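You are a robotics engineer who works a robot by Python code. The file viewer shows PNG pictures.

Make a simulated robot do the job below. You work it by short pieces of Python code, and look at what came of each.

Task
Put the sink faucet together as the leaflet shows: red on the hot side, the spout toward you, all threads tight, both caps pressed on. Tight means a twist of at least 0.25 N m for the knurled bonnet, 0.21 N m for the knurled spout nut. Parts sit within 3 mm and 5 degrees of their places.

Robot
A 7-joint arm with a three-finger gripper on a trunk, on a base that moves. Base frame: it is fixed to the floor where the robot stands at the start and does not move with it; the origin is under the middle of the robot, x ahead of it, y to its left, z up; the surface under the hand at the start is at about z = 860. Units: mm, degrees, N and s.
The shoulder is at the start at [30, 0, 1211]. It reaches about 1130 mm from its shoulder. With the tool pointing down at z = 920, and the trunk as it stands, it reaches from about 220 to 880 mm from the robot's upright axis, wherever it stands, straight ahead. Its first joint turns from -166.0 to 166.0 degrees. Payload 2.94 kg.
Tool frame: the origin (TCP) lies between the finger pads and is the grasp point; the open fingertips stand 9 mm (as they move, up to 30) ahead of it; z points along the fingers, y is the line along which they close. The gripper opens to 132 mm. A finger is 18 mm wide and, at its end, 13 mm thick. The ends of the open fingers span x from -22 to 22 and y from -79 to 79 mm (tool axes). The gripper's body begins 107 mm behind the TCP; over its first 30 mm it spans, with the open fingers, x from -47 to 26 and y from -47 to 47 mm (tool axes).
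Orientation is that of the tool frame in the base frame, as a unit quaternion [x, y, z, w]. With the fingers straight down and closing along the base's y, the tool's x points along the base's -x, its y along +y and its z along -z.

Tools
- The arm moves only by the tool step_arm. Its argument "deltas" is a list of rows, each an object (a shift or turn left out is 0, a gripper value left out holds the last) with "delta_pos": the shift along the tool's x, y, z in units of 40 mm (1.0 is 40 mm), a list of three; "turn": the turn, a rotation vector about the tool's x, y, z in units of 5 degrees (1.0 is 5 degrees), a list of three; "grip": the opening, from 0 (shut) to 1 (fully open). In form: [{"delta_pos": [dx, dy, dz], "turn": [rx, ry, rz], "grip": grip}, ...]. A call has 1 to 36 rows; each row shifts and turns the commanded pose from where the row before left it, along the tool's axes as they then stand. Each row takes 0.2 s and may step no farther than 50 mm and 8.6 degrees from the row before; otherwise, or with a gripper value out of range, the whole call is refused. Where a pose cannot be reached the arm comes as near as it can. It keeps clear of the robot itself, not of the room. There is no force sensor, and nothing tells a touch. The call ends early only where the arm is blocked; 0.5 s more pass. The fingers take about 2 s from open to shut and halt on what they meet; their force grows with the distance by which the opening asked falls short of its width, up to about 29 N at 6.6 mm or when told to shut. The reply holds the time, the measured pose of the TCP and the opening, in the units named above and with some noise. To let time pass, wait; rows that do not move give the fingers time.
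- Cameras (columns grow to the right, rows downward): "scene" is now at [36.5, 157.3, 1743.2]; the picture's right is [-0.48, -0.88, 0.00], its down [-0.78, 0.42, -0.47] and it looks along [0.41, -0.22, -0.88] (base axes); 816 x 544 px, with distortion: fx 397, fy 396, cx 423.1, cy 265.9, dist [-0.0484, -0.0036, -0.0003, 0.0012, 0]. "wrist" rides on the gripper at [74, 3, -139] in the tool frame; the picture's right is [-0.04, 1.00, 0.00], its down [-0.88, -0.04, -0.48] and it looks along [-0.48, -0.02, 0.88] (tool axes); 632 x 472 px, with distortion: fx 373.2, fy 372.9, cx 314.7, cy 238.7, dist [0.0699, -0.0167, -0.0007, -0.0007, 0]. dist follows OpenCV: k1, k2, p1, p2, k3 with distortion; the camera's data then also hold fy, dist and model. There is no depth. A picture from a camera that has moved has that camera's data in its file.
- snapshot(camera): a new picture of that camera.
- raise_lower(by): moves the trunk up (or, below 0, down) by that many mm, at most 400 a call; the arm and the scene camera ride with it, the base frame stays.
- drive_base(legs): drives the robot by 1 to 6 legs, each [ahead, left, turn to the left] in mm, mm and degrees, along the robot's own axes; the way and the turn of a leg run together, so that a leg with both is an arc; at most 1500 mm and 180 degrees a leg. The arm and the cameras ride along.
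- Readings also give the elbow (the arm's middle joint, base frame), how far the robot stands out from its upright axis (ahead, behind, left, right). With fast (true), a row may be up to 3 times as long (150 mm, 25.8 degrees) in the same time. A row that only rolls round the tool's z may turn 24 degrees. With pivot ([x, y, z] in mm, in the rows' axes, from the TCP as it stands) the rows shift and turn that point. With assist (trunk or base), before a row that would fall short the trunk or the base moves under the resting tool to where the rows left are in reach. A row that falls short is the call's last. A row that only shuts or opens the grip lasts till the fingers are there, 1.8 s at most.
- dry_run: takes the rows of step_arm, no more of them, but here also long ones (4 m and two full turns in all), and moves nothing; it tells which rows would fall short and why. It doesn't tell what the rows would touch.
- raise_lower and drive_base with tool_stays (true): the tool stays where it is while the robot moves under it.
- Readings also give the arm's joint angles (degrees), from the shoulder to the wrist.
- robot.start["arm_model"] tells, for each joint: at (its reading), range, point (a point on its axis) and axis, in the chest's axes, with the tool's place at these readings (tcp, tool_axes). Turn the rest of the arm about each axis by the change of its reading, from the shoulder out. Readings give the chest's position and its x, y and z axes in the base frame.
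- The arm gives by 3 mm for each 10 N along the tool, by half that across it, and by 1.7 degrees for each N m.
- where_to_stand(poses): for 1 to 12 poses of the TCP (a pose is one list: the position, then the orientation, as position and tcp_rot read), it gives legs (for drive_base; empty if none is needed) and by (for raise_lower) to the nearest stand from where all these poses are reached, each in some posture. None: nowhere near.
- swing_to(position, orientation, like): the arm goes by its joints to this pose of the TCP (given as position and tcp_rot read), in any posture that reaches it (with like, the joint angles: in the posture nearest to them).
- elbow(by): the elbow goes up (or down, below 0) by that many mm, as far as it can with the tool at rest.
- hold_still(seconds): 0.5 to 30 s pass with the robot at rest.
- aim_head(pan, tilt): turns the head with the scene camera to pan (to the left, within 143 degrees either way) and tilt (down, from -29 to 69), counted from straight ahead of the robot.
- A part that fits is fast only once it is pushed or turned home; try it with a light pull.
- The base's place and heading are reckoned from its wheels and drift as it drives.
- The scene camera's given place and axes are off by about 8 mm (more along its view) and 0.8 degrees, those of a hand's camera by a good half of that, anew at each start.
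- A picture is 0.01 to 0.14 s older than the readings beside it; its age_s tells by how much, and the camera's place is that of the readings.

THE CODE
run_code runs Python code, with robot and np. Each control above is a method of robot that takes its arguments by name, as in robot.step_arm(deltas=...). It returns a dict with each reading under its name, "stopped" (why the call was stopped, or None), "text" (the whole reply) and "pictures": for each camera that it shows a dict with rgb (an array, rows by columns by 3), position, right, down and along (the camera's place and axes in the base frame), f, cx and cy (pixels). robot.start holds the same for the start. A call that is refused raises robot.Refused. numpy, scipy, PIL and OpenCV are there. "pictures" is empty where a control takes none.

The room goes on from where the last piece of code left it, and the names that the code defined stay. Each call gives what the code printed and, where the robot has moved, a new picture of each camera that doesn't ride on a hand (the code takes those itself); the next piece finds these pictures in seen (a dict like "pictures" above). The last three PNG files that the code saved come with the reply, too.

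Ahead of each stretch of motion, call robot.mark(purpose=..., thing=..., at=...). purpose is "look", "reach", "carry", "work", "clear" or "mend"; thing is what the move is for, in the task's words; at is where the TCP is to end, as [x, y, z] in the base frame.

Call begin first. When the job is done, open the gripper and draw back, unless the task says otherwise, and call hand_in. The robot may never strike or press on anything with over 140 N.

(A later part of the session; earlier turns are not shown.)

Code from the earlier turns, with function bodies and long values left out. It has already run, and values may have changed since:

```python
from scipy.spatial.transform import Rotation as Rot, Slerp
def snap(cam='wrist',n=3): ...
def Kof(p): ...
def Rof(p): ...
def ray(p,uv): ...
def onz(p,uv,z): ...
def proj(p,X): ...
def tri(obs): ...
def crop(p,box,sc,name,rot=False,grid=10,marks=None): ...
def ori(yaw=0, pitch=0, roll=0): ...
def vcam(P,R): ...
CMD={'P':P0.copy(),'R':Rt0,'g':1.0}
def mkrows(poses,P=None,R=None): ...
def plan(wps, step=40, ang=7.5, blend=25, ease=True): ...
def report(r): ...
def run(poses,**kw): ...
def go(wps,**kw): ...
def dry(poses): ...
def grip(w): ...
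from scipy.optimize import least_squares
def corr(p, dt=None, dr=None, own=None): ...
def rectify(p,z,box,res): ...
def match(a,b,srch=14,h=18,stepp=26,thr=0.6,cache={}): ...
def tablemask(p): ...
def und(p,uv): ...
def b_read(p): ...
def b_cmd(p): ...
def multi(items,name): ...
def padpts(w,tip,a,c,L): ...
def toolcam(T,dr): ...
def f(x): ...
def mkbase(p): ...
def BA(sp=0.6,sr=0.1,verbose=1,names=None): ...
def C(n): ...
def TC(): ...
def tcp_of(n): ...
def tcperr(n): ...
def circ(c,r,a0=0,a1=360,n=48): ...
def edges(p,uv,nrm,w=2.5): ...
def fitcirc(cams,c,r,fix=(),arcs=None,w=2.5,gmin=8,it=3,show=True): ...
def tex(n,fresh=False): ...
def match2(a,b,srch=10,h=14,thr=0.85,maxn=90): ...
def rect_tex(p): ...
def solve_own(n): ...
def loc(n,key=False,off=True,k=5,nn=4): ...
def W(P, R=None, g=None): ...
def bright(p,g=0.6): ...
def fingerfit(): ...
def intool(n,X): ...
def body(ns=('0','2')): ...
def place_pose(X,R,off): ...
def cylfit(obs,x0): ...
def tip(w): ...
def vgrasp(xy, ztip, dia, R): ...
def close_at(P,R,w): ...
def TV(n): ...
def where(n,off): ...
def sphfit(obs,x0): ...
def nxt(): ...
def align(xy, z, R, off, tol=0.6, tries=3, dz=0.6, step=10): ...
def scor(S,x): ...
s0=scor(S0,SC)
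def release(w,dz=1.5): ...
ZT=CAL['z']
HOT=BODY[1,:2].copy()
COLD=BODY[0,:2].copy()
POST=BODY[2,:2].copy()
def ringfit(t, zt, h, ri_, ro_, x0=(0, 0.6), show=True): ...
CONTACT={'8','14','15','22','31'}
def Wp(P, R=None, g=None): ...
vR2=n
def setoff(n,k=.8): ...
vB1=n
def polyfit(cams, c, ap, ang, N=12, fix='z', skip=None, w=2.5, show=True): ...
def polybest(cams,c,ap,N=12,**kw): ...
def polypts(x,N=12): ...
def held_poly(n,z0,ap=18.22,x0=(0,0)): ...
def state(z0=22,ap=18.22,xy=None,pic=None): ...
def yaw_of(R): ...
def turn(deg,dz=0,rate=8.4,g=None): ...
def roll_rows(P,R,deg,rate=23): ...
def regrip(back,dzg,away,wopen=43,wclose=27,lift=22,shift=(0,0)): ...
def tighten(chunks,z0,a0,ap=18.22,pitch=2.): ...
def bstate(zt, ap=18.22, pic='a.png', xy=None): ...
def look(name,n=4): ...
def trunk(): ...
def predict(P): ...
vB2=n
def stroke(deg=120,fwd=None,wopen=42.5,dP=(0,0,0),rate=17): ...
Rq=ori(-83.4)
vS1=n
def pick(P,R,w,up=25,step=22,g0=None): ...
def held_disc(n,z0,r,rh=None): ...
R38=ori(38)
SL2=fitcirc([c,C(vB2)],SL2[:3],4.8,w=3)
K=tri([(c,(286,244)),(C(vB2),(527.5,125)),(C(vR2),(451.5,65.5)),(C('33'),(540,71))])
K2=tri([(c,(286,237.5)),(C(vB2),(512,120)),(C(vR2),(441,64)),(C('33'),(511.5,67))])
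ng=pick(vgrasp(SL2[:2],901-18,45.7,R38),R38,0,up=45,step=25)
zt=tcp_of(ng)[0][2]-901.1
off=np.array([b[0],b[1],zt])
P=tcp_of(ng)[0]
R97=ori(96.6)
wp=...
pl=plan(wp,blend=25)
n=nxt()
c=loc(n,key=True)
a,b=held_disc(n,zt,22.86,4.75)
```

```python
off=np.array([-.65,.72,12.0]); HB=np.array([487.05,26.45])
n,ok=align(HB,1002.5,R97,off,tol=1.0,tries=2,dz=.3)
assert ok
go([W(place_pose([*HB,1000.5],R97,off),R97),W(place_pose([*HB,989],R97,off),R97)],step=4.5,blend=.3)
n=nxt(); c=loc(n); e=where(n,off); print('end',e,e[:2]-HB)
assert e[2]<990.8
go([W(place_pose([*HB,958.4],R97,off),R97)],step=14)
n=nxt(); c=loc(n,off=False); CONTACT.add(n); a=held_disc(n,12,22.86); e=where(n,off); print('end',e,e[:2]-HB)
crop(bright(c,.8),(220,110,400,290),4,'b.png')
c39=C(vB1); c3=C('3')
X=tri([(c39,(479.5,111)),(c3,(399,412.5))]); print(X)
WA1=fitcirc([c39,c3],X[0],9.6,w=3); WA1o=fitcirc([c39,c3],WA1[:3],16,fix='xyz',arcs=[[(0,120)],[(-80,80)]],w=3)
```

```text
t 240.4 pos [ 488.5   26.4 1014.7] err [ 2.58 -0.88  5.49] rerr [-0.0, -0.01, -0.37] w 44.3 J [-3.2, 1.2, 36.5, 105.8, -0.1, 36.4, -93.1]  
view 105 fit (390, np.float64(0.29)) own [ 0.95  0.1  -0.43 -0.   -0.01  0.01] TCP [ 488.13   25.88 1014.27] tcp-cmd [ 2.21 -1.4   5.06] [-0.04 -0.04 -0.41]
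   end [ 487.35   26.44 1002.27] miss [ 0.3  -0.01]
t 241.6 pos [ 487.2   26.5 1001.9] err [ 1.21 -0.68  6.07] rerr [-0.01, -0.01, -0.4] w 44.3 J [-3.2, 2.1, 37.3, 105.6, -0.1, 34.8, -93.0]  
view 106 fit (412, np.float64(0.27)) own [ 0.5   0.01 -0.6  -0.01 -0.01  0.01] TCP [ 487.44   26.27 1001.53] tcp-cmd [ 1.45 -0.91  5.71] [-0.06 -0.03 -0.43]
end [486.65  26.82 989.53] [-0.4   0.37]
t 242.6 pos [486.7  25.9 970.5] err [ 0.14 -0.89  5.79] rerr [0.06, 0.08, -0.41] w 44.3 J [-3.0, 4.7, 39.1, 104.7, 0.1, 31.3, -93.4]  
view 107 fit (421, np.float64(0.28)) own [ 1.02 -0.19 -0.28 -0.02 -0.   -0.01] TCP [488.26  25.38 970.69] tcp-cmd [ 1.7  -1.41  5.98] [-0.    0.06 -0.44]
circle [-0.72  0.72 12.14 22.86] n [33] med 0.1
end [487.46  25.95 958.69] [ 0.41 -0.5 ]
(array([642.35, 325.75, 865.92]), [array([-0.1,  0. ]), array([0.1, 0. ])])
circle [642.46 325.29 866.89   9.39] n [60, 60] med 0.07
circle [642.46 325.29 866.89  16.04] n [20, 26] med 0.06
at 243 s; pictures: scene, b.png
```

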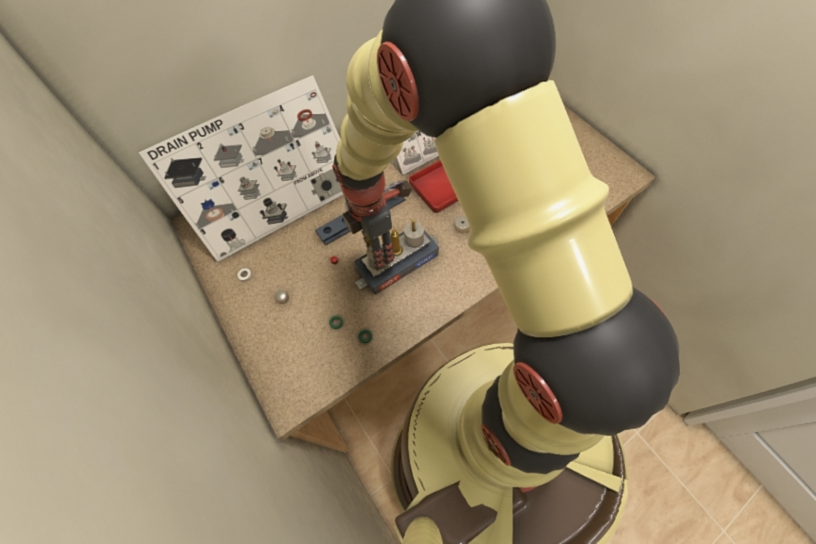

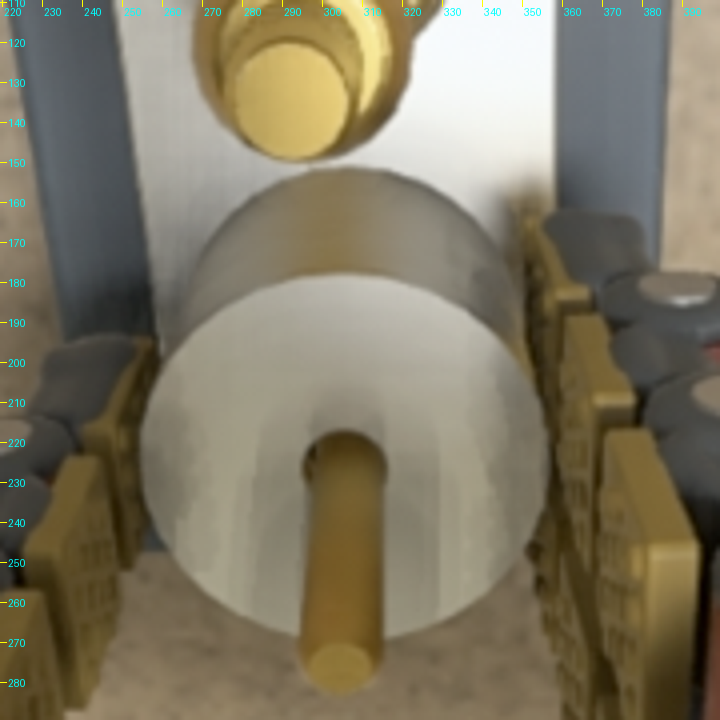

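```python
robot.mark(purpose='clear',thing='sleeve',at=[*HOT,1036])
release(57,dz=0.5)
robot.mark(purpose='reach',thing='white washer',at=[*WA1[:2],891])
wp=[W([*HOT,1036],R97),W([510,70,1036]),Wp([*WA1[:2],940],R97,44)]
pl=plan(wp,blend=12); dry(pl); run(pl); print(trunk())
n=nxt(); c=loc(n,key=True); vW=n
WA1=fitcirc([c,c39],WA1[:3],9.4,w=2.5)
crop(bright(c,.8),(0,0,632,472),2.2,'a.png',grid=20,marks=proj(c,circ(WA1,WA1[3])))
```

```text
t 244.6 pos [486.1  24.3 971.1] err [-0.46 -2.49  5.89] rerr [-0.1, 0.07, -0.57] w 57.2 J [-3.1, 4.7, 39.2, 104.7, -0.1, 31.3, -93.0]  
every row is in reach
t 247.4 pos [645.1 323.9 939.9] err [ 3.11 -2.61  5.9 ] rerr [-0.32, -0.02, -0.44] w 44.3 J [-27.8, 36.5, 26.9, 68.5, -0.3, 47.7, -68.3]  
6.0
view 108 fit (386, np.float64(0.3)) own [ 0.88 -0.13 -0.48  0.05 -0.09  0.03] TCP [645.09 323.68 939.93] tcp-cmd [ 3.1  -2.82  5.93] [-0.23 -0.12 -0.38]
circle [642.41 325.22 867.01   9.42] n [60, 60] med 0.06
at 247 s; pictures: scene, a.png
```

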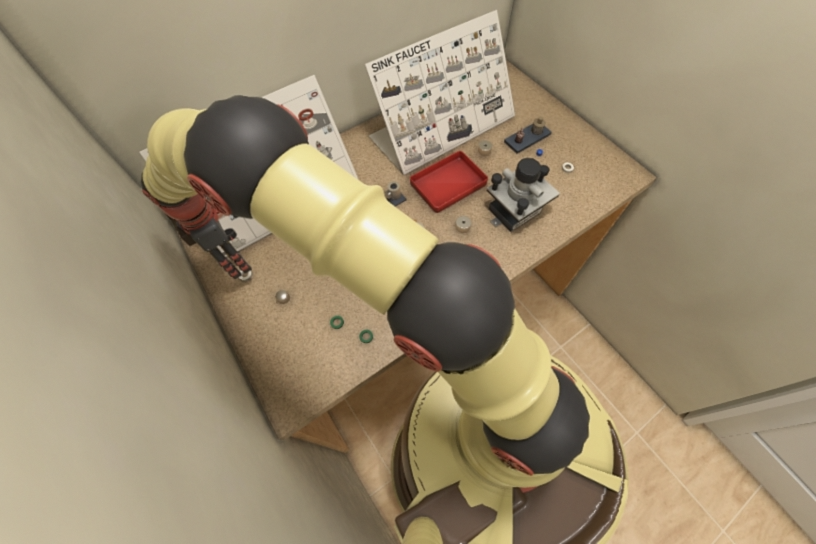

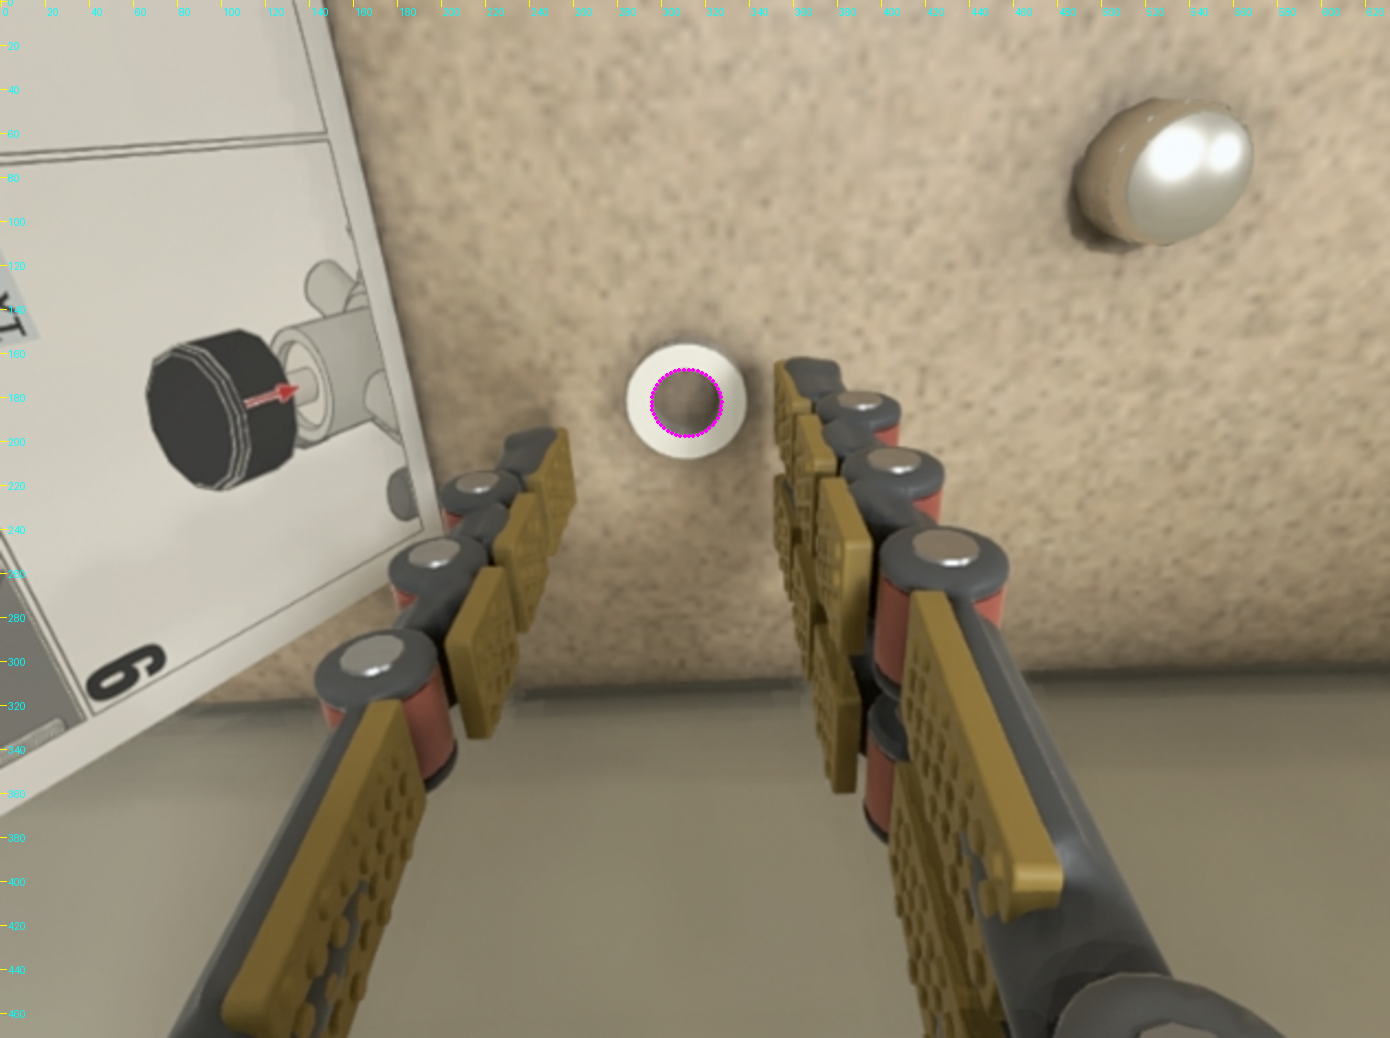

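```python
c42,c78,c107,c101=C('42'),C('78'),C('107'),C('101')
pt=fitcirc([c42,c78,c107,C('8')],[*POST,1000.8],4.4,w=2)
mk=np.concatenate([circ([*pt[:2],z],r,n=24) for z,r in ((pt[2],pt[3]),(985,9.0),(921,13.3))])
multi([(bright(c78,.8),(330,65,410,150),8,proj(c78,mk)),(bright(c42,.8),(335,75,415,160),8,proj(c42,mk))],'b.png')
setoff(n,1)
ng=pick(vgrasp(WA1[:2],ZT+1.7,32,R97),R97,26.5,up=22,step=15)
zt=tcp_of(ng)[0][2]-WA1[2]; t=TV(ng); a=fitcirc([t],[0,.3,zt],9.4,fix='z',w=3); print(zt)
off=np.array([a[0],a[1],zt+8])
robot.mark(purpose='carry',thing='white washer',at=[*POST,953])
P=tcp_of(ng)[0]; POST=pt[:2].copy()
wp=[W(P+[0,0,20]),W([600,230,1030]),Wp(place_pose([*POST,1022],R97,off)+[16,40,0],R97),Wp(place_pose([*POST,1008],R97,off),R97),Wp(place_pose([*POST,993],R97,off),R97)]
pl=plan(wp,blend=20); run(pl); print(trunk())
n=nxt(); c=loc(n,key=True); t=TV(n)
a=fitcirc([t],[a[0],a[1],zt],9.4,fix='z',w=2); b=fitcirc([t],a[:3],16.04,fix='r',arcs=[[(-55,55),(125,235)]],w=2); print(where(n,a[:3]),POST)
crop(bright(c,.8),(240,140,370,280),6,'a.png',marks=np.r_[proj(t,circ(a,a[3],n=24)),proj(t,circ(b,b[3]))])
```

```text
circle [ 492.9   -24.19 1001.48    3.98] n [60, 48, 57, 57] med 0.24
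t 250.0 pos [641.2 325.5 890. ] err [ 1.64 -2.57  5.  ] rerr [0.18, -0.1, -0.47] w 31.0 J [-28.0, 40.1, 28.4, 67.4, 0.2, 43.5, -68.4]  
view 109 fit (386, np.float64(0.34)) own [ 1.79  0.7  -0.22  0.02 -0.16 -0.04] TCP [642.62 326.33 890.11] tcp-cmd [ 3.06 -1.74  5.11] [ 0.16 -0.31 -0.49]
circle [ 1.67  0.21 23.1   9.46] n [60] med 0.08
23.103303102495147
t 253.1 pos [ 495.4  -22.2 1023.6] err [ 2.77 -0.47  5.06] rerr [-0.01, 0.16, -0.28] w 31.0 J [3.0, 1.1, 36.1, 104.6, 0.2, 38.1, -99.4]  
6.0
view 110 fit (408, np.float64(0.28)) own [ 0.23 -0.46 -0.54  0.15 -0.06  0.01] TCP [ 495.39  -22.42 1023.09] tcp-cmd [ 2.76 -0.7   4.55] [ 0.17  0.06 -0.3 ]
circle [ 2.67  0.39 23.1   9.16] n [60] med 0.18
circle [-0.59  0.17 30.64 16.04] n [29] med 0.1
[495.27 -25.05 999.98] [492.9  -24.19]
at 253 s; pictures: scene, b.png, a.png
```

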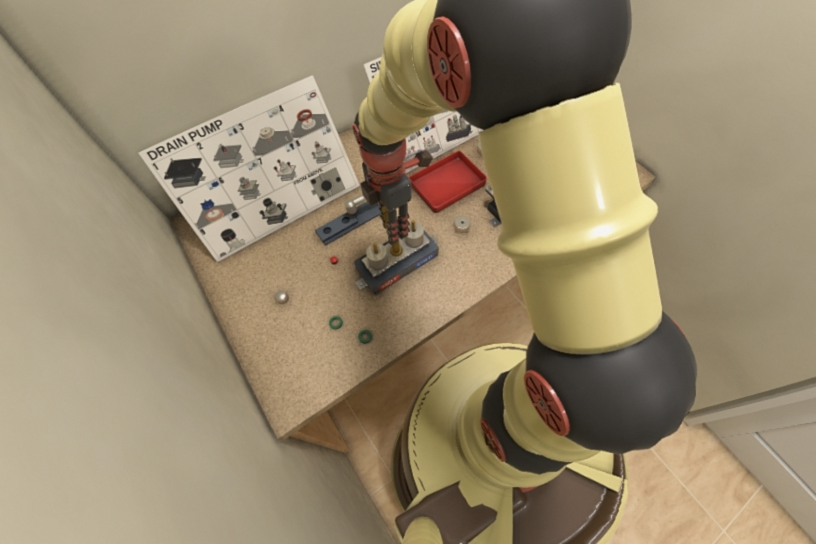

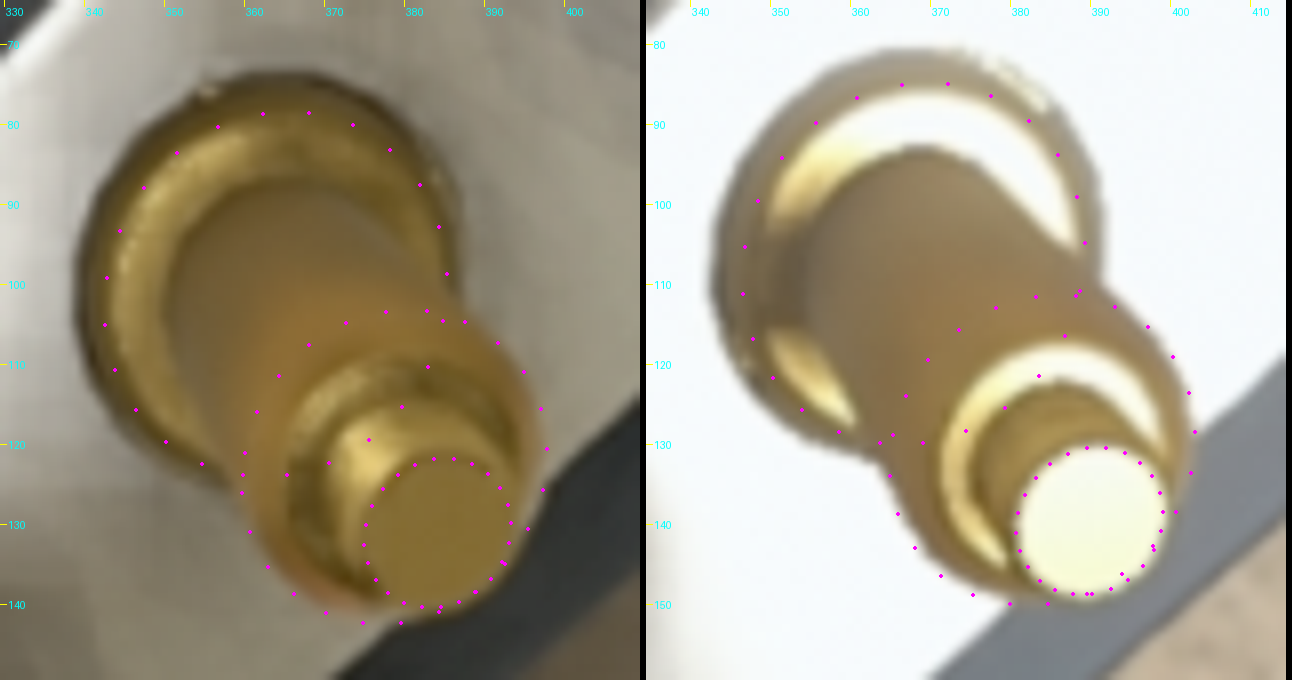

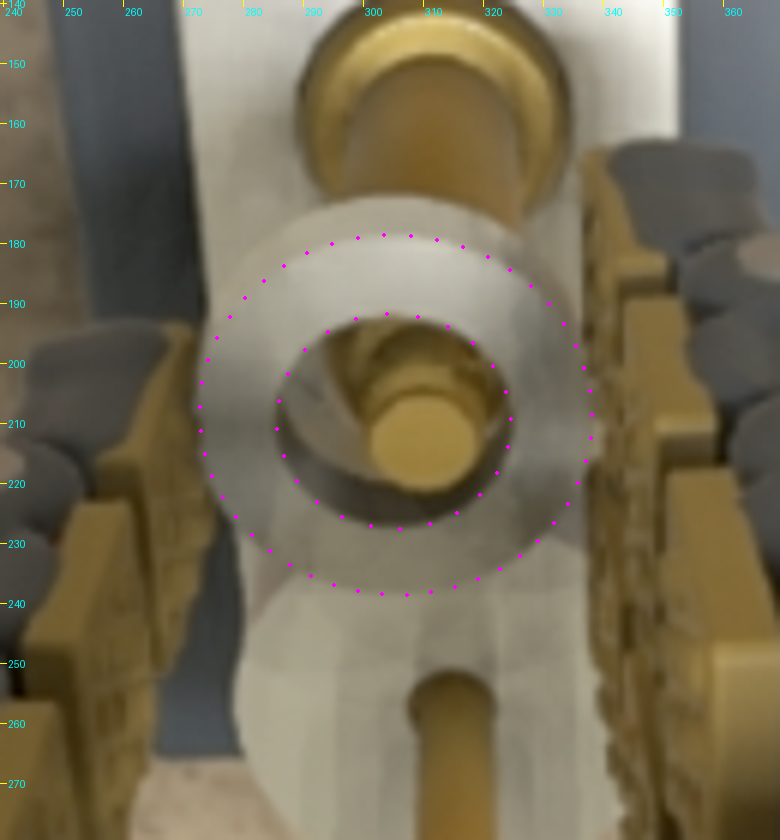

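```python
def fit3d(t,x0,rims,w=3,gmin=2.5,pri=(9,9,3,20,20),show=True):
    # x: centre of the top face (tool), tilts about tool x and y; rims: (depth below the top, radius, arcs)
    x=np.array(x0,float)
    def pts(x,d,r,a):
        R=Rot.from_rotvec([x[3],x[4],0],degrees=True); a=np.radians(a); return x[:3]+R.apply(np.c_[r*np.cos(a),r*np.sin(a),np.full(len(a),d)])
    for it in range(4):
        obs=[]
        for d,r,arcs in rims:
            a=np.concatenate([np.arange(p,q+.1,5.) for p,q in arcs]); uv=proj(t,pts(x,d,r,a)); tg=proj(t,pts(x,d,r,a+.5))-uv
            nr=np.c_[tg[:,1],-tg[:,0]]; nr/=np.linalg.norm(nr,axis=1)[:,None]; e,g=edges(t,uv,nr,w if it<2 else 1.5); ok=g>gmin
            if ok.sum(): obs.append((d,r,a[ok],e[ok],nr[ok]))
        f=lambda y: np.r_[np.concatenate([((proj(t,pts(y,d,r,a))-e)*nr).sum(1) for d,r,a,e,nr in obs]),(y-x0)/np.array(pri)*.3]
        s=least_squares(f,x,loss='cauchy',f_scale=.3); x=s.x
    if show: print('pose',x,'n',[len(o[2]) for o in obs],'med',np.median(abs(s.fun)).round(2))
    return x,np.concatenate([proj(t,pts(x,d,r,np.concatenate([np.arange(p,q+.1,12.) for p,q in arcs]))) for d,r,arcs in rims])
def ringrims(ri,ro,h): return [(0,ri,[(0,355)]),(0,ro,[(-50,50),(120,240)]),(h,ro,[(-55,50)]),(h,ri,[(125,235)])]
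x9,m9=fit3d(TV(ng),[1.67,.2,23.1,0,0],ringrims(9.42,16.04,8))
x10,m10=fit3d(t,[2,.3,24,0,5],ringrims(9.42,16.04,8))
multi([(bright(TV(ng),.8),(255,160,355,255),7,m9),(bright(t,.8),(255,160,355,255),7,m10)],'a.png')
```

```text
pose [ 1.72  0.21 22.97 -0.29 -0.42] n [72, 46, 14, 16] med 0.09
pose [ 1.31  0.25 26.03  0.98  3.17] n [72, 45, 21, 16] med 0.11
at 253 s; pictures: a.png
```

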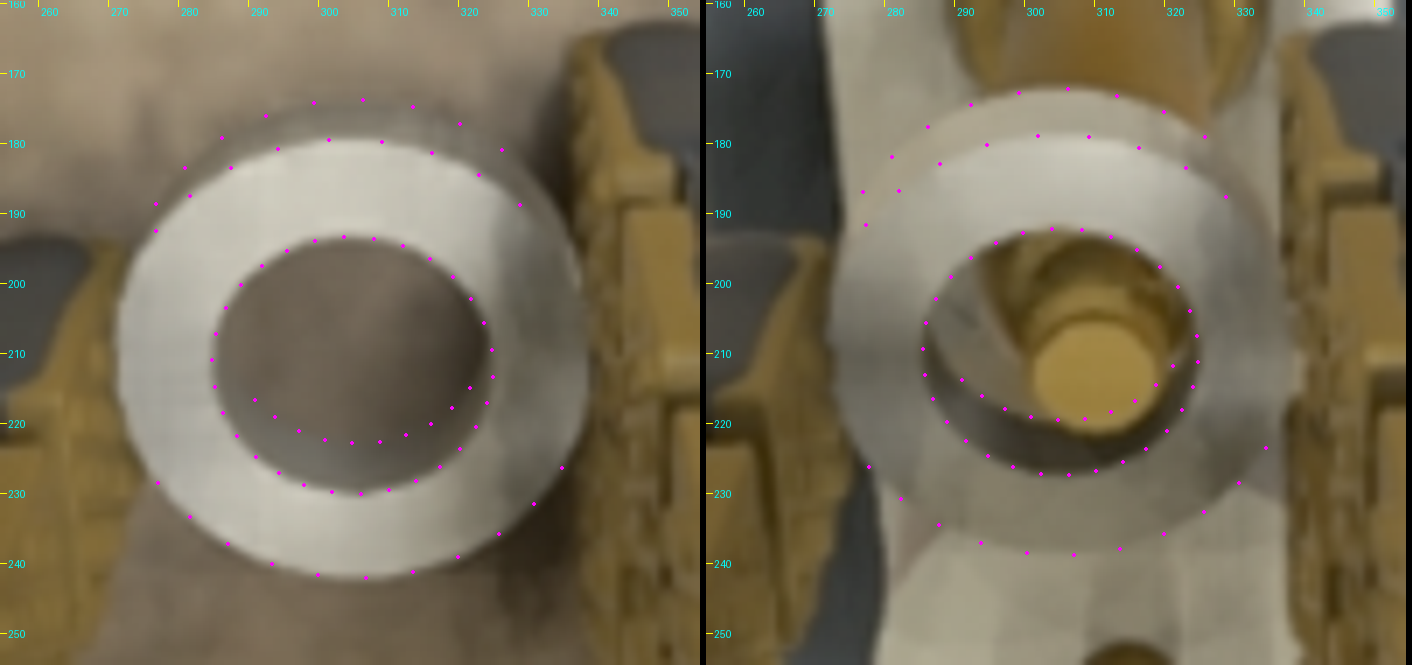

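```python
off=np.array([1.55,.2,34.0]); POST=np.array([492.9,-24.2])
n,ok=align(POST,989,R97,off,tol=1.0,tries=2,dz=0)
go([W(place_pose([*POST,987],R97,off),R97),W(place_pose([*POST,974],R97,off),R97)],step=4,blend=.3)
n=nxt(); c=loc(n); CONTACT.add(n); t=TV(n); x,m=fit3d(t,x10,[(0,9.42,[(-100,100)]),(0,16.04,[(-50,50),(120,150),(210,240)]),(8,16.04,[(-55,50)])]); print(where(n,x[:3]))
crop(bright(t,.8),(255,160,355,265),7,'a.png',marks=m)
```

```text
t 253.4 pos [ 493.   -22.1 1023.3] err [ 2.37 -0.18  5.04] rerr [0.04, 0.18, -0.53] w 31.0 J [3.0, 0.9, 36.2, 104.8, 0.2, 37.9, -99.4]  
view 111 fit (434, np.float64(0.26)) own [ 0.97 -0.91 -0.23  0.11 -0.1   0.07] TCP [ 493.15  -22.31 1023.16] tcp-cmd [ 2.52 -0.39  4.9 ] [ 0.18  0.06 -0.43]
   end [493.1  -23.8  989.15] miss [0.2 0.4]
t 254.7 pos [ 492.2  -23.7 1009.7] err [ 1.39 -1.53  6.72] rerr [0.39, -0.13, -0.57] w 31.0 J [3.3, 1.6, 37.2, 104.9, 0.7, 35.9, -100.0]  
view 112 fit (423, np.float64(0.28)) own [ 0.77  0.06 -0.72  0.02 -0.04  0.02] TCP [ 492.35  -23.05 1009.1 ] tcp-cmd [ 1.54 -0.88  6.12] [ 0.4  -0.15 -0.51]
pose [ 1.16  0.18 26.54  0.52  3.08] n [40, 35, 21] med 0.09
[492.37 -24.06 982.55]
at 255 s; pictures: scene, a.png
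```

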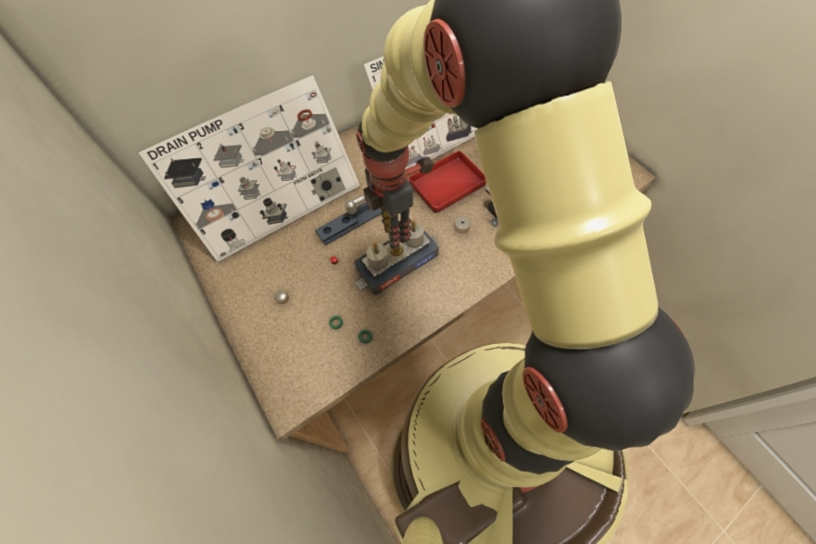

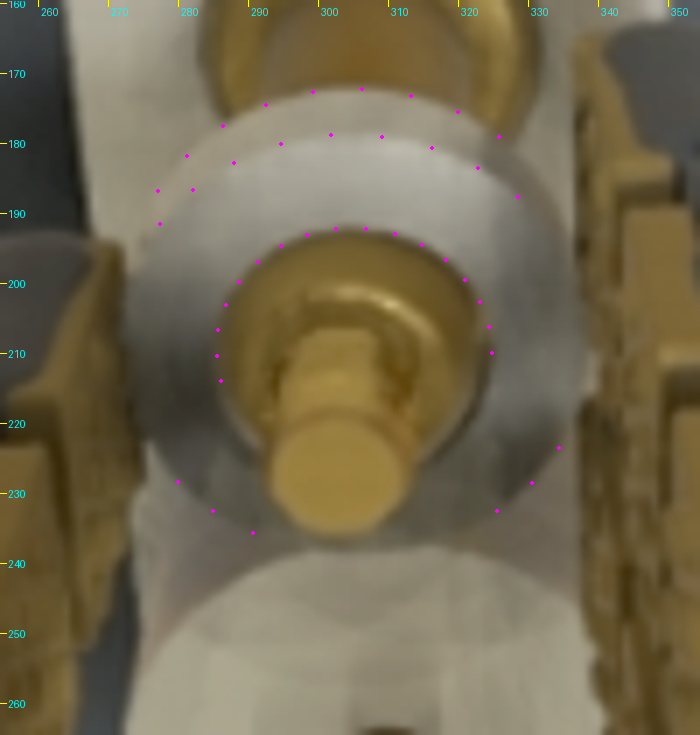

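```python
setoff('111',.7)
off=np.array([1.4,.2,34.3])
go([W(place_pose([*POST,919.8],R97,off),R97)],step=11)
n=nxt(); c=loc(n,off=False); CONTACT.add(n); t=TV(n); x,m=fit3d(t,x,[(0,9.42,[(-70,70)]),(0,16.04,[(-50,50),(120,135),(225,240)]),(8,16.04,[(-55,50)])]); print(where(n,x[:3]))
crop(bright(t,.7),(240,140,370,300),6,'a.png',marks=m)
c3,c42,c4=C('3'),C('42'),C('4')
X=tri([(c3,(67.5,187.5)),(c42,(310.5,305.5))]); print(X)
G2=fitcirc([c3,c42],X[0],9.4,w=3); G2o=fitcirc([c3,c42],G2[:3],16,fix='xyz',arcs=[[(-130,-40)],[(100,190)]],w=3)
print(onz(s0,(334.3,321),866))
```

```text
t 256.3 pos [491.9 -23.4 954.2] err [ 0.87 -1.12  5.18] rerr [0.3, -0.05, -0.57] w 31.0 J [3.2, 6.1, 40.4, 103.5, 0.5, 29.7, -99.8]  
view 113 fit (400, np.float64(0.28)) own [ 1.05  0.52  0.23 -0.04 -0.05  0.06] TCP [492.46 -23.22 954.77] tcp-cmd [ 1.43 -0.94  5.75] [ 0.25 -0.07 -0.49]
pose [ 2.04  0.29 24.69  0.6   3.24] n [29, 25, 16] med 0.12
[492.43 -25.19 930.08]
(array([355.7 , 129.59, 862.44]), [array([0.2, 0.1]), array([0.1, 0.1])])
circle [355.72 129.62 864.73   9.4 ] n [58, 59] med 0.1
circle [355.72 129.62 864.73  15.49] n [15, 15] med 0.07
[416.5  174.13 866.  ]
at 256 s; pictures: scene, a.png
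```

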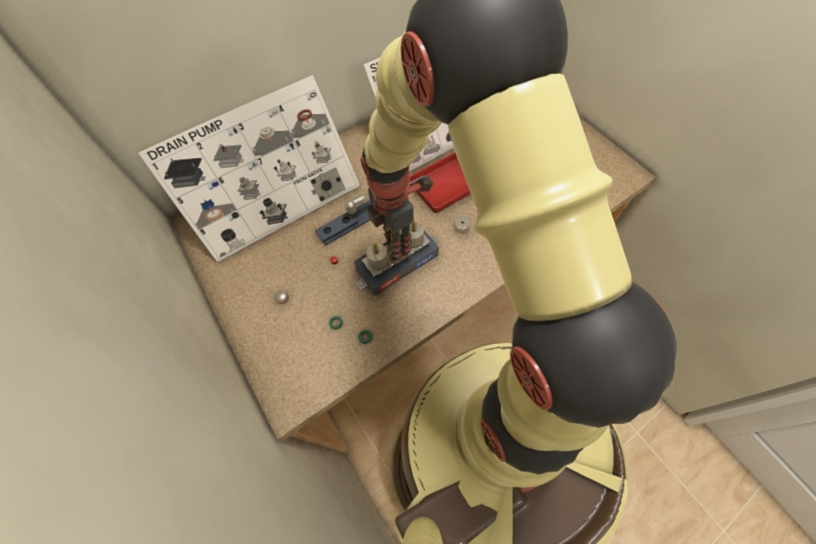

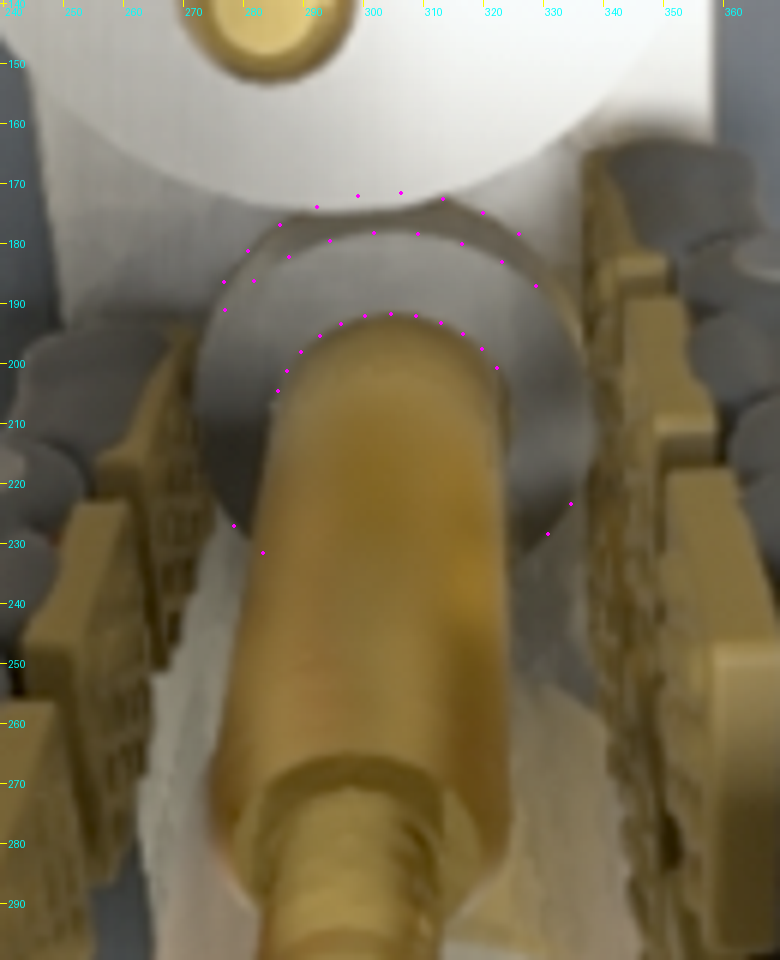

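```python
robot.mark(purpose='clear',thing='white washer',at=[*POST,1038])
release(42,dz=0)
robot.mark(purpose='reach',thing='green O-ring',at=[418,173,890])
wp=[W([*POST,1040],R97),W([480,15,1042]),Wp([418,172,938],R97,43)]
pl=plan(wp,blend=10); run(pl); print(trunk())
n=nxt(); c=loc(n,key=True); vG=n
crop(bright(c,.8),(0,0,632,472),2.2,'a.png',grid=20)
```

```text
t 257.7 pos [491.9 -24.1 955. ] err [ 0.87 -1.82  5.98] rerr [0.14, -0.06, -0.57] w 42.2 J [3.2, 6.1, 40.5, 103.5, 0.4, 29.6, -99.7]  
t 260.2 pos [418.1 171.4 939.3] err [ 1.29 -1.45  6.89] rerr [0.01, -0.16, -0.44] w 42.2 J [-23.7, 3.3, 43.0, 108.2, -0.1, 25.2, -72.4]  
6.0
view 114 fit (367, np.float64(0.33)) own [ 0.79  0.41  0.17 -0.03  0.02  0.02] TCP [418.13 171.33 938.76] tcp-cmd [ 1.32 -1.53  6.34] [-0.08 -0.1  -0.33]
at 260 s; pictures: scene, a.png
```

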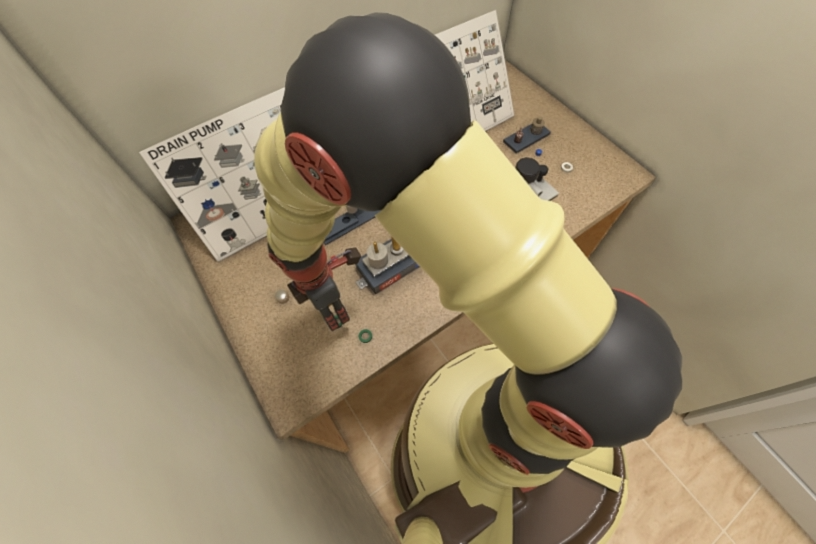

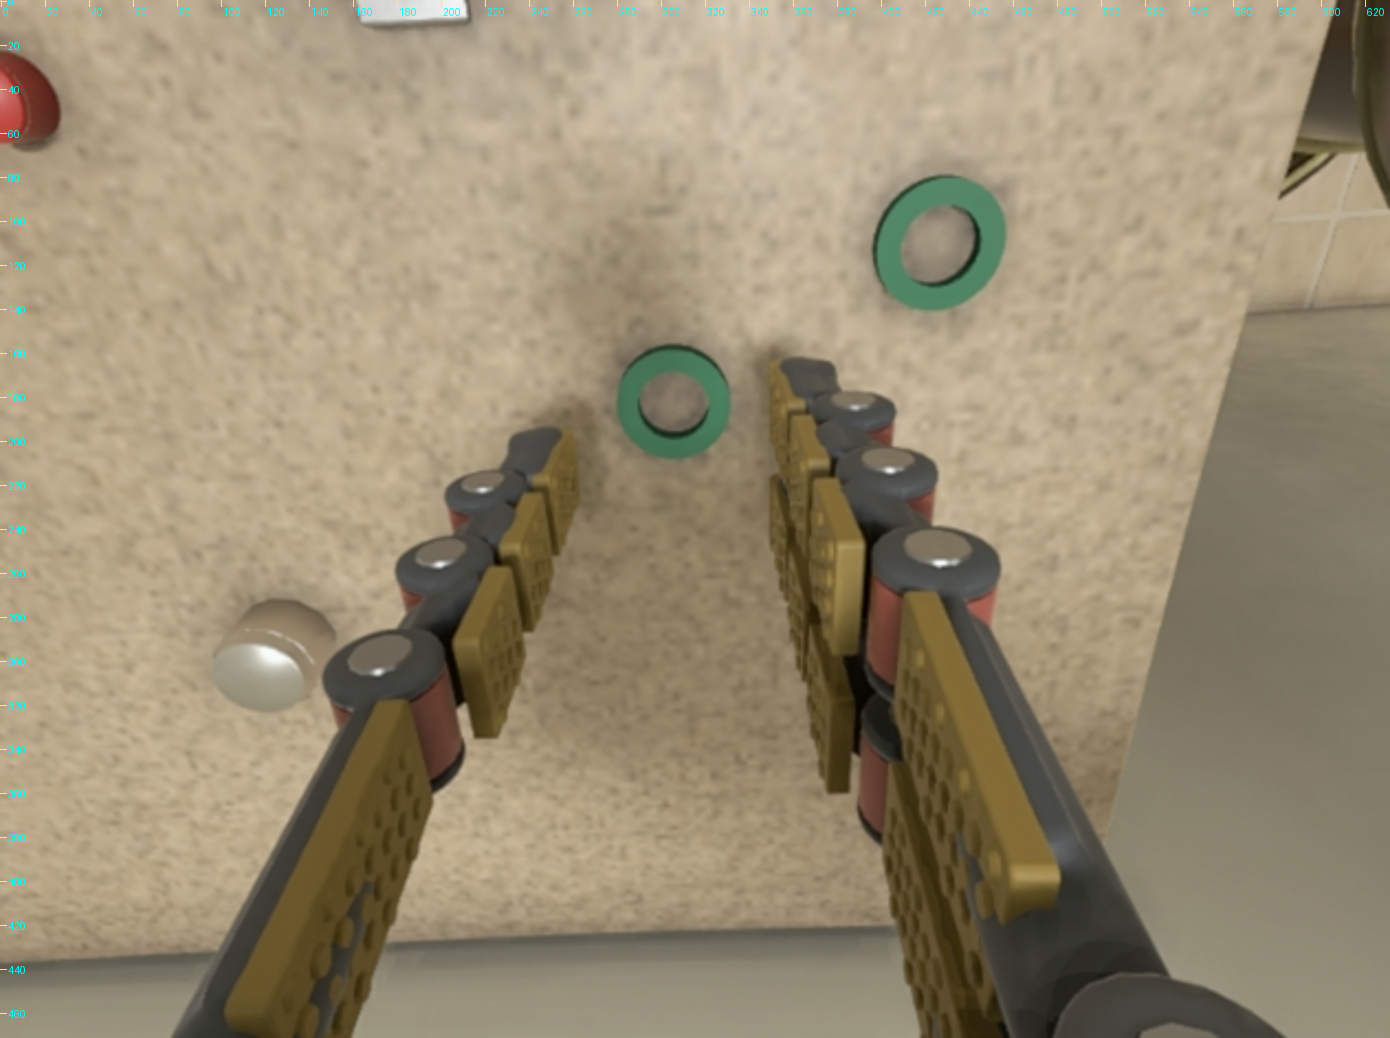

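```python
G1=fitcirc([c],onz(c,(306,183.5),864.8),9.4,fix='z',w=2.5)
def pick2(xy,ztip,dia,R,w=0,up=22,step=15):
    # down beside the part, one check, then close with the last correction
    Pg=vgrasp(xy,ztip,dia,R)
    go([W(Pg+[0,0,up],R),W(Pg+[0,0,.7],R)],step=step)
    n=nxt(); loc(n); setoff(n,.9); d=Pg-tcp_of(n)[0]; print('   to go',d)
    p,r_,_=W(Pg,R)
    if np.abs(d).max()<.6: p,r_=CMD['P'],CMD['R']; rows=[]
    else: rows=[(p,r_,None)]
    run(rows+[(p,r_,w/132),(p,r_,None)])
    n=nxt(); loc(n); return n
setoff(n,1)
ng=pick2(G1[:2],ZT+1.0,31,R97)
zt=tcp_of(ng)[0][2]-864.8; xg,m=fit3d(TV(ng),[0,.3,zt,0,0],ringrims(9.4,15.5,5.9)); print(zt)
crop(bright(TV(ng),.7),(255,160,355,255),6,'b.png',marks=m)
off=np.array([xg[0],xg[1],zt+5.9])
robot.mark(purpose='carry',thing='green O-ring',at=[*POST,960])
P=tcp_of(ng)[0]
wp=[W(P+[0,0,20]),W([430,140,1020]),Wp(place_pose([*POST,1022],R97,off)+[-12,35,0],R97),Wp(place_pose([*POST,1009],R97,off),R97),Wp(place_pose([*POST,995],R97,off),R97)]
pl=plan(wp,blend=20); pl=[(CMD['P']+[0,0,4],CMD['R'],None)]+pl; run(pl); print(trunk())
n=nxt(); c=loc(n,key=True); t=TV(n); x,m=fit3d(t,xg,ringrims(9.4,15.5,5.9)); print(where(n,x[:3]),POST)
crop(bright(t,.7),(255,160,355,255),6,'a.png',marks=m)
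```

```text
circle [418.8  173.36 864.8    8.73] n [60] med 0.32
t 261.5 pos [420.1 172.7 889.4] err [ 2.36 -2.22  4.85] rerr [0.14, -0.02, -0.46] w 42.2 J [-23.9, 8.5, 46.0, 105.4, 0.3, 19.9, -72.6]  
view 115 fit (373, np.float64(0.3)) own [ 0.69  0.4   0.1   0.04 -0.03  0.02] TCP [419.52 173.69 890.01] tcp-cmd [ 1.78 -1.23  5.45] [ 0.11 -0.08 -0.45]
   to go [-0.46 -0.3   0.19]
t 262.9 pos [419.4 174.3 890.1] err [ 1.66 -0.62  5.55] rerr [-0.03, 0.13, -0.46] w 30.2 J [-24.0, 8.6, 45.9, 105.2, 0.1, 20.2, -72.3]  
view 116 fit (369, np.float64(0.31)) own [ 0.79 -0.1   0.1   0.03 -0.06  0.03] TCP [419.69 174.32 890.25] tcp-cmd [ 1.95 -0.6   5.7 ] [-0.03  0.05 -0.44]
pose [-0.34  0.67 25.45  1.68 -1.59] n [67, 44, 22, 23] med 0.15
25.450801497924658
t 266.3 pos [ 492.9  -25.9 1028.2] err [-0.28 -2.2   7.36] rerr [-0.01, 0.16, -0.36] w 30.2 J [3.3, 0.7, 35.6, 105.0, 0.0, 38.5, -99.5]  
6.0
view 117 fit (417, np.float64(0.24)) own [ 0.5   0.17 -0.14  0.01 -0.05  0.02] TCP [ 492.99  -25.58 1028.38] tcp-cmd [-0.18 -1.87  7.54] [ 0.01  0.06 -0.35]
pose [-0.45  0.67 25.66  1.84 -1.28] n [62, 40, 22, 23] med 0.19
[ 492.25  -25.2  1002.72] [492.9 -24.2]
at 266 s; pictures: scene, b.png, a.png
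```

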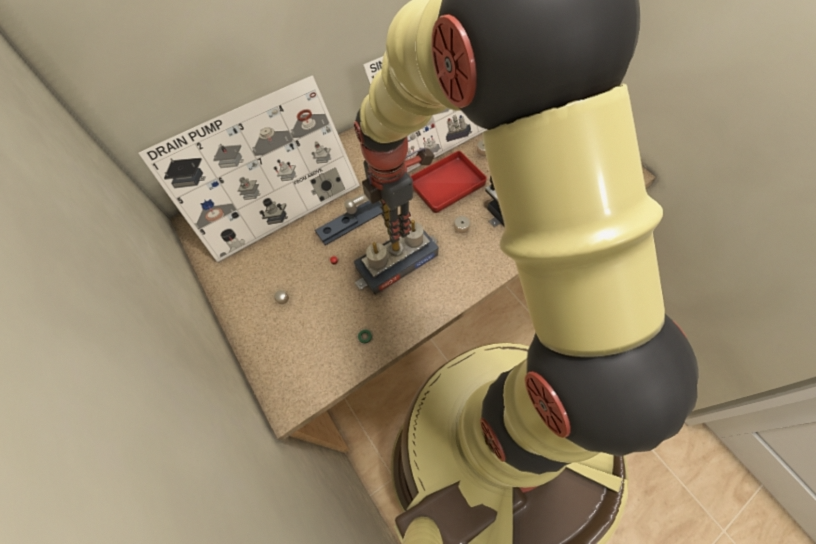

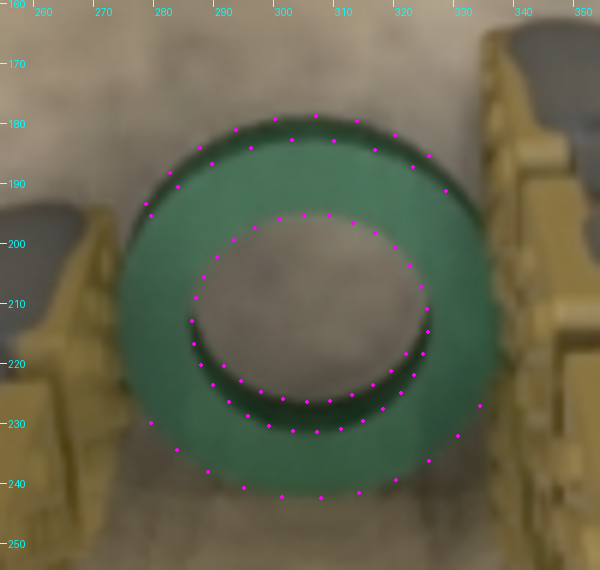

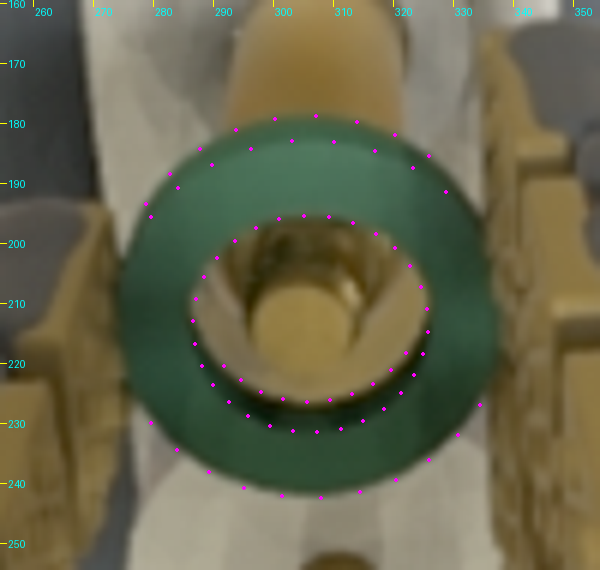

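```python
off=np.array([-.45,.6,31.5])
go([W(place_pose([*POST,991],R97,off),R97),W(place_pose([*POST,975],R97,off),R97)],step=5,blend=.5)
n=nxt(); c=loc(n); CONTACT.add(n); t=TV(n); x,m=fit3d(t,x,[(0,9.4,[(-100,100)]),(0,15.5,[(-50,50),(120,150),(210,240)]),(5.9,15.5,[(-55,50)])]); e=where(n,x[:3]); print(e)
assert e[2]<984
go([W(place_pose([*POST,928.2],R97,off),R97)],step=13)
n=nxt(); c=loc(n,off=False); CONTACT.add(n); t=TV(n); x,m=fit3d(t,x,[(0,9.4,[(-70,70)]),(0,15.5,[(-50,50),(120,135),(225,240)]),(5.9,15.5,[(-55,50)])]); print(where(n,x[:3]),where(n,off))
crop(bright(t,.7),(240,140,370,300),6,'a.png',marks=m)
# the spout, from the pictures so far
c16,c9,c6,c10,c78=C('16'),C('9'),C('6'),C('10'),C('78')
HUB=fitcirc([c16,c9,c6,C('2')],[680.3,-107.8,903.8],9.4,w=2.5); HUBo=fitcirc([c16,c9,c6,C('2')],HUB[:3],15.5,fix='xyz',arcs=[[(-160,-20)],[(-160,-20)],[(-120,30)],[(-70,70)]],w=2.5)
multi([(bright(c16,.8),(235,180,335,375),6,proj(c16,circ(HUB,HUB[3],n=24))),(bright(c6,.8),(470,70,620,290),5.3,proj(c6,circ(HUB,HUB[3],n=24)))],'b.png')
crop(bright(c78,.8),(420,180,600,320),8,'c.png',marks=proj(c78,circ([663.9,18.7,924.5],13.4,n=24)))
```

```text
t 267.9 pos [ 493.3  -23.9 1006.3] err [-0.31 -0.98  6.95] rerr [-0.09, 0.26, -0.54] w 30.2 J [3.1, 2.7, 36.9, 104.4, 0.0, 36.1, -99.3]  
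view 118 fit (406, np.float64(0.23)) own [ 1.42  0.05 -0.72  0.11  0.    0.09] TCP [ 494.22  -23.92 1005.77] tcp-cmd [ 0.62 -1.    6.42] [ 0.02  0.22 -0.45]
pose [-0.6   0.66 26.24  2.   -0.54] n [39, 28, 22] med 0.1
[493.41 -23.39 979.53]
t 269.3 pos [493.3 -23.7 959. ] err [ 0.36 -0.1   5.56] rerr [0.17, 0.08, -0.66] w 30.2 J [3.2, 6.2, 39.7, 103.4, 0.4, 30.4, -99.8]  
view 119 fit (399, np.float64(0.24)) own [ 0.94  0.18  0.23 -0.   -0.07  0.14] TCP [494.13 -23.86 959.78] tcp-cmd [ 1.19 -0.26  6.34] [ 0.2  -0.01 -0.48]
pose [-0.75  0.67 26.57  2.43 -1.07] n [27, 23, 22] med 0.11
[493.42 -23.1  933.21] [493.53 -23.37 928.28]
circle [ 678.83 -107.1   905.88    9.53] n [60, 60, 60, 60] med 0.17
circle [ 678.83 -107.1   905.88   16.67] n [23, 23, 23, 20] med 0.47
at 269 s; pictures: scene, a.png, b.png, c.png
```

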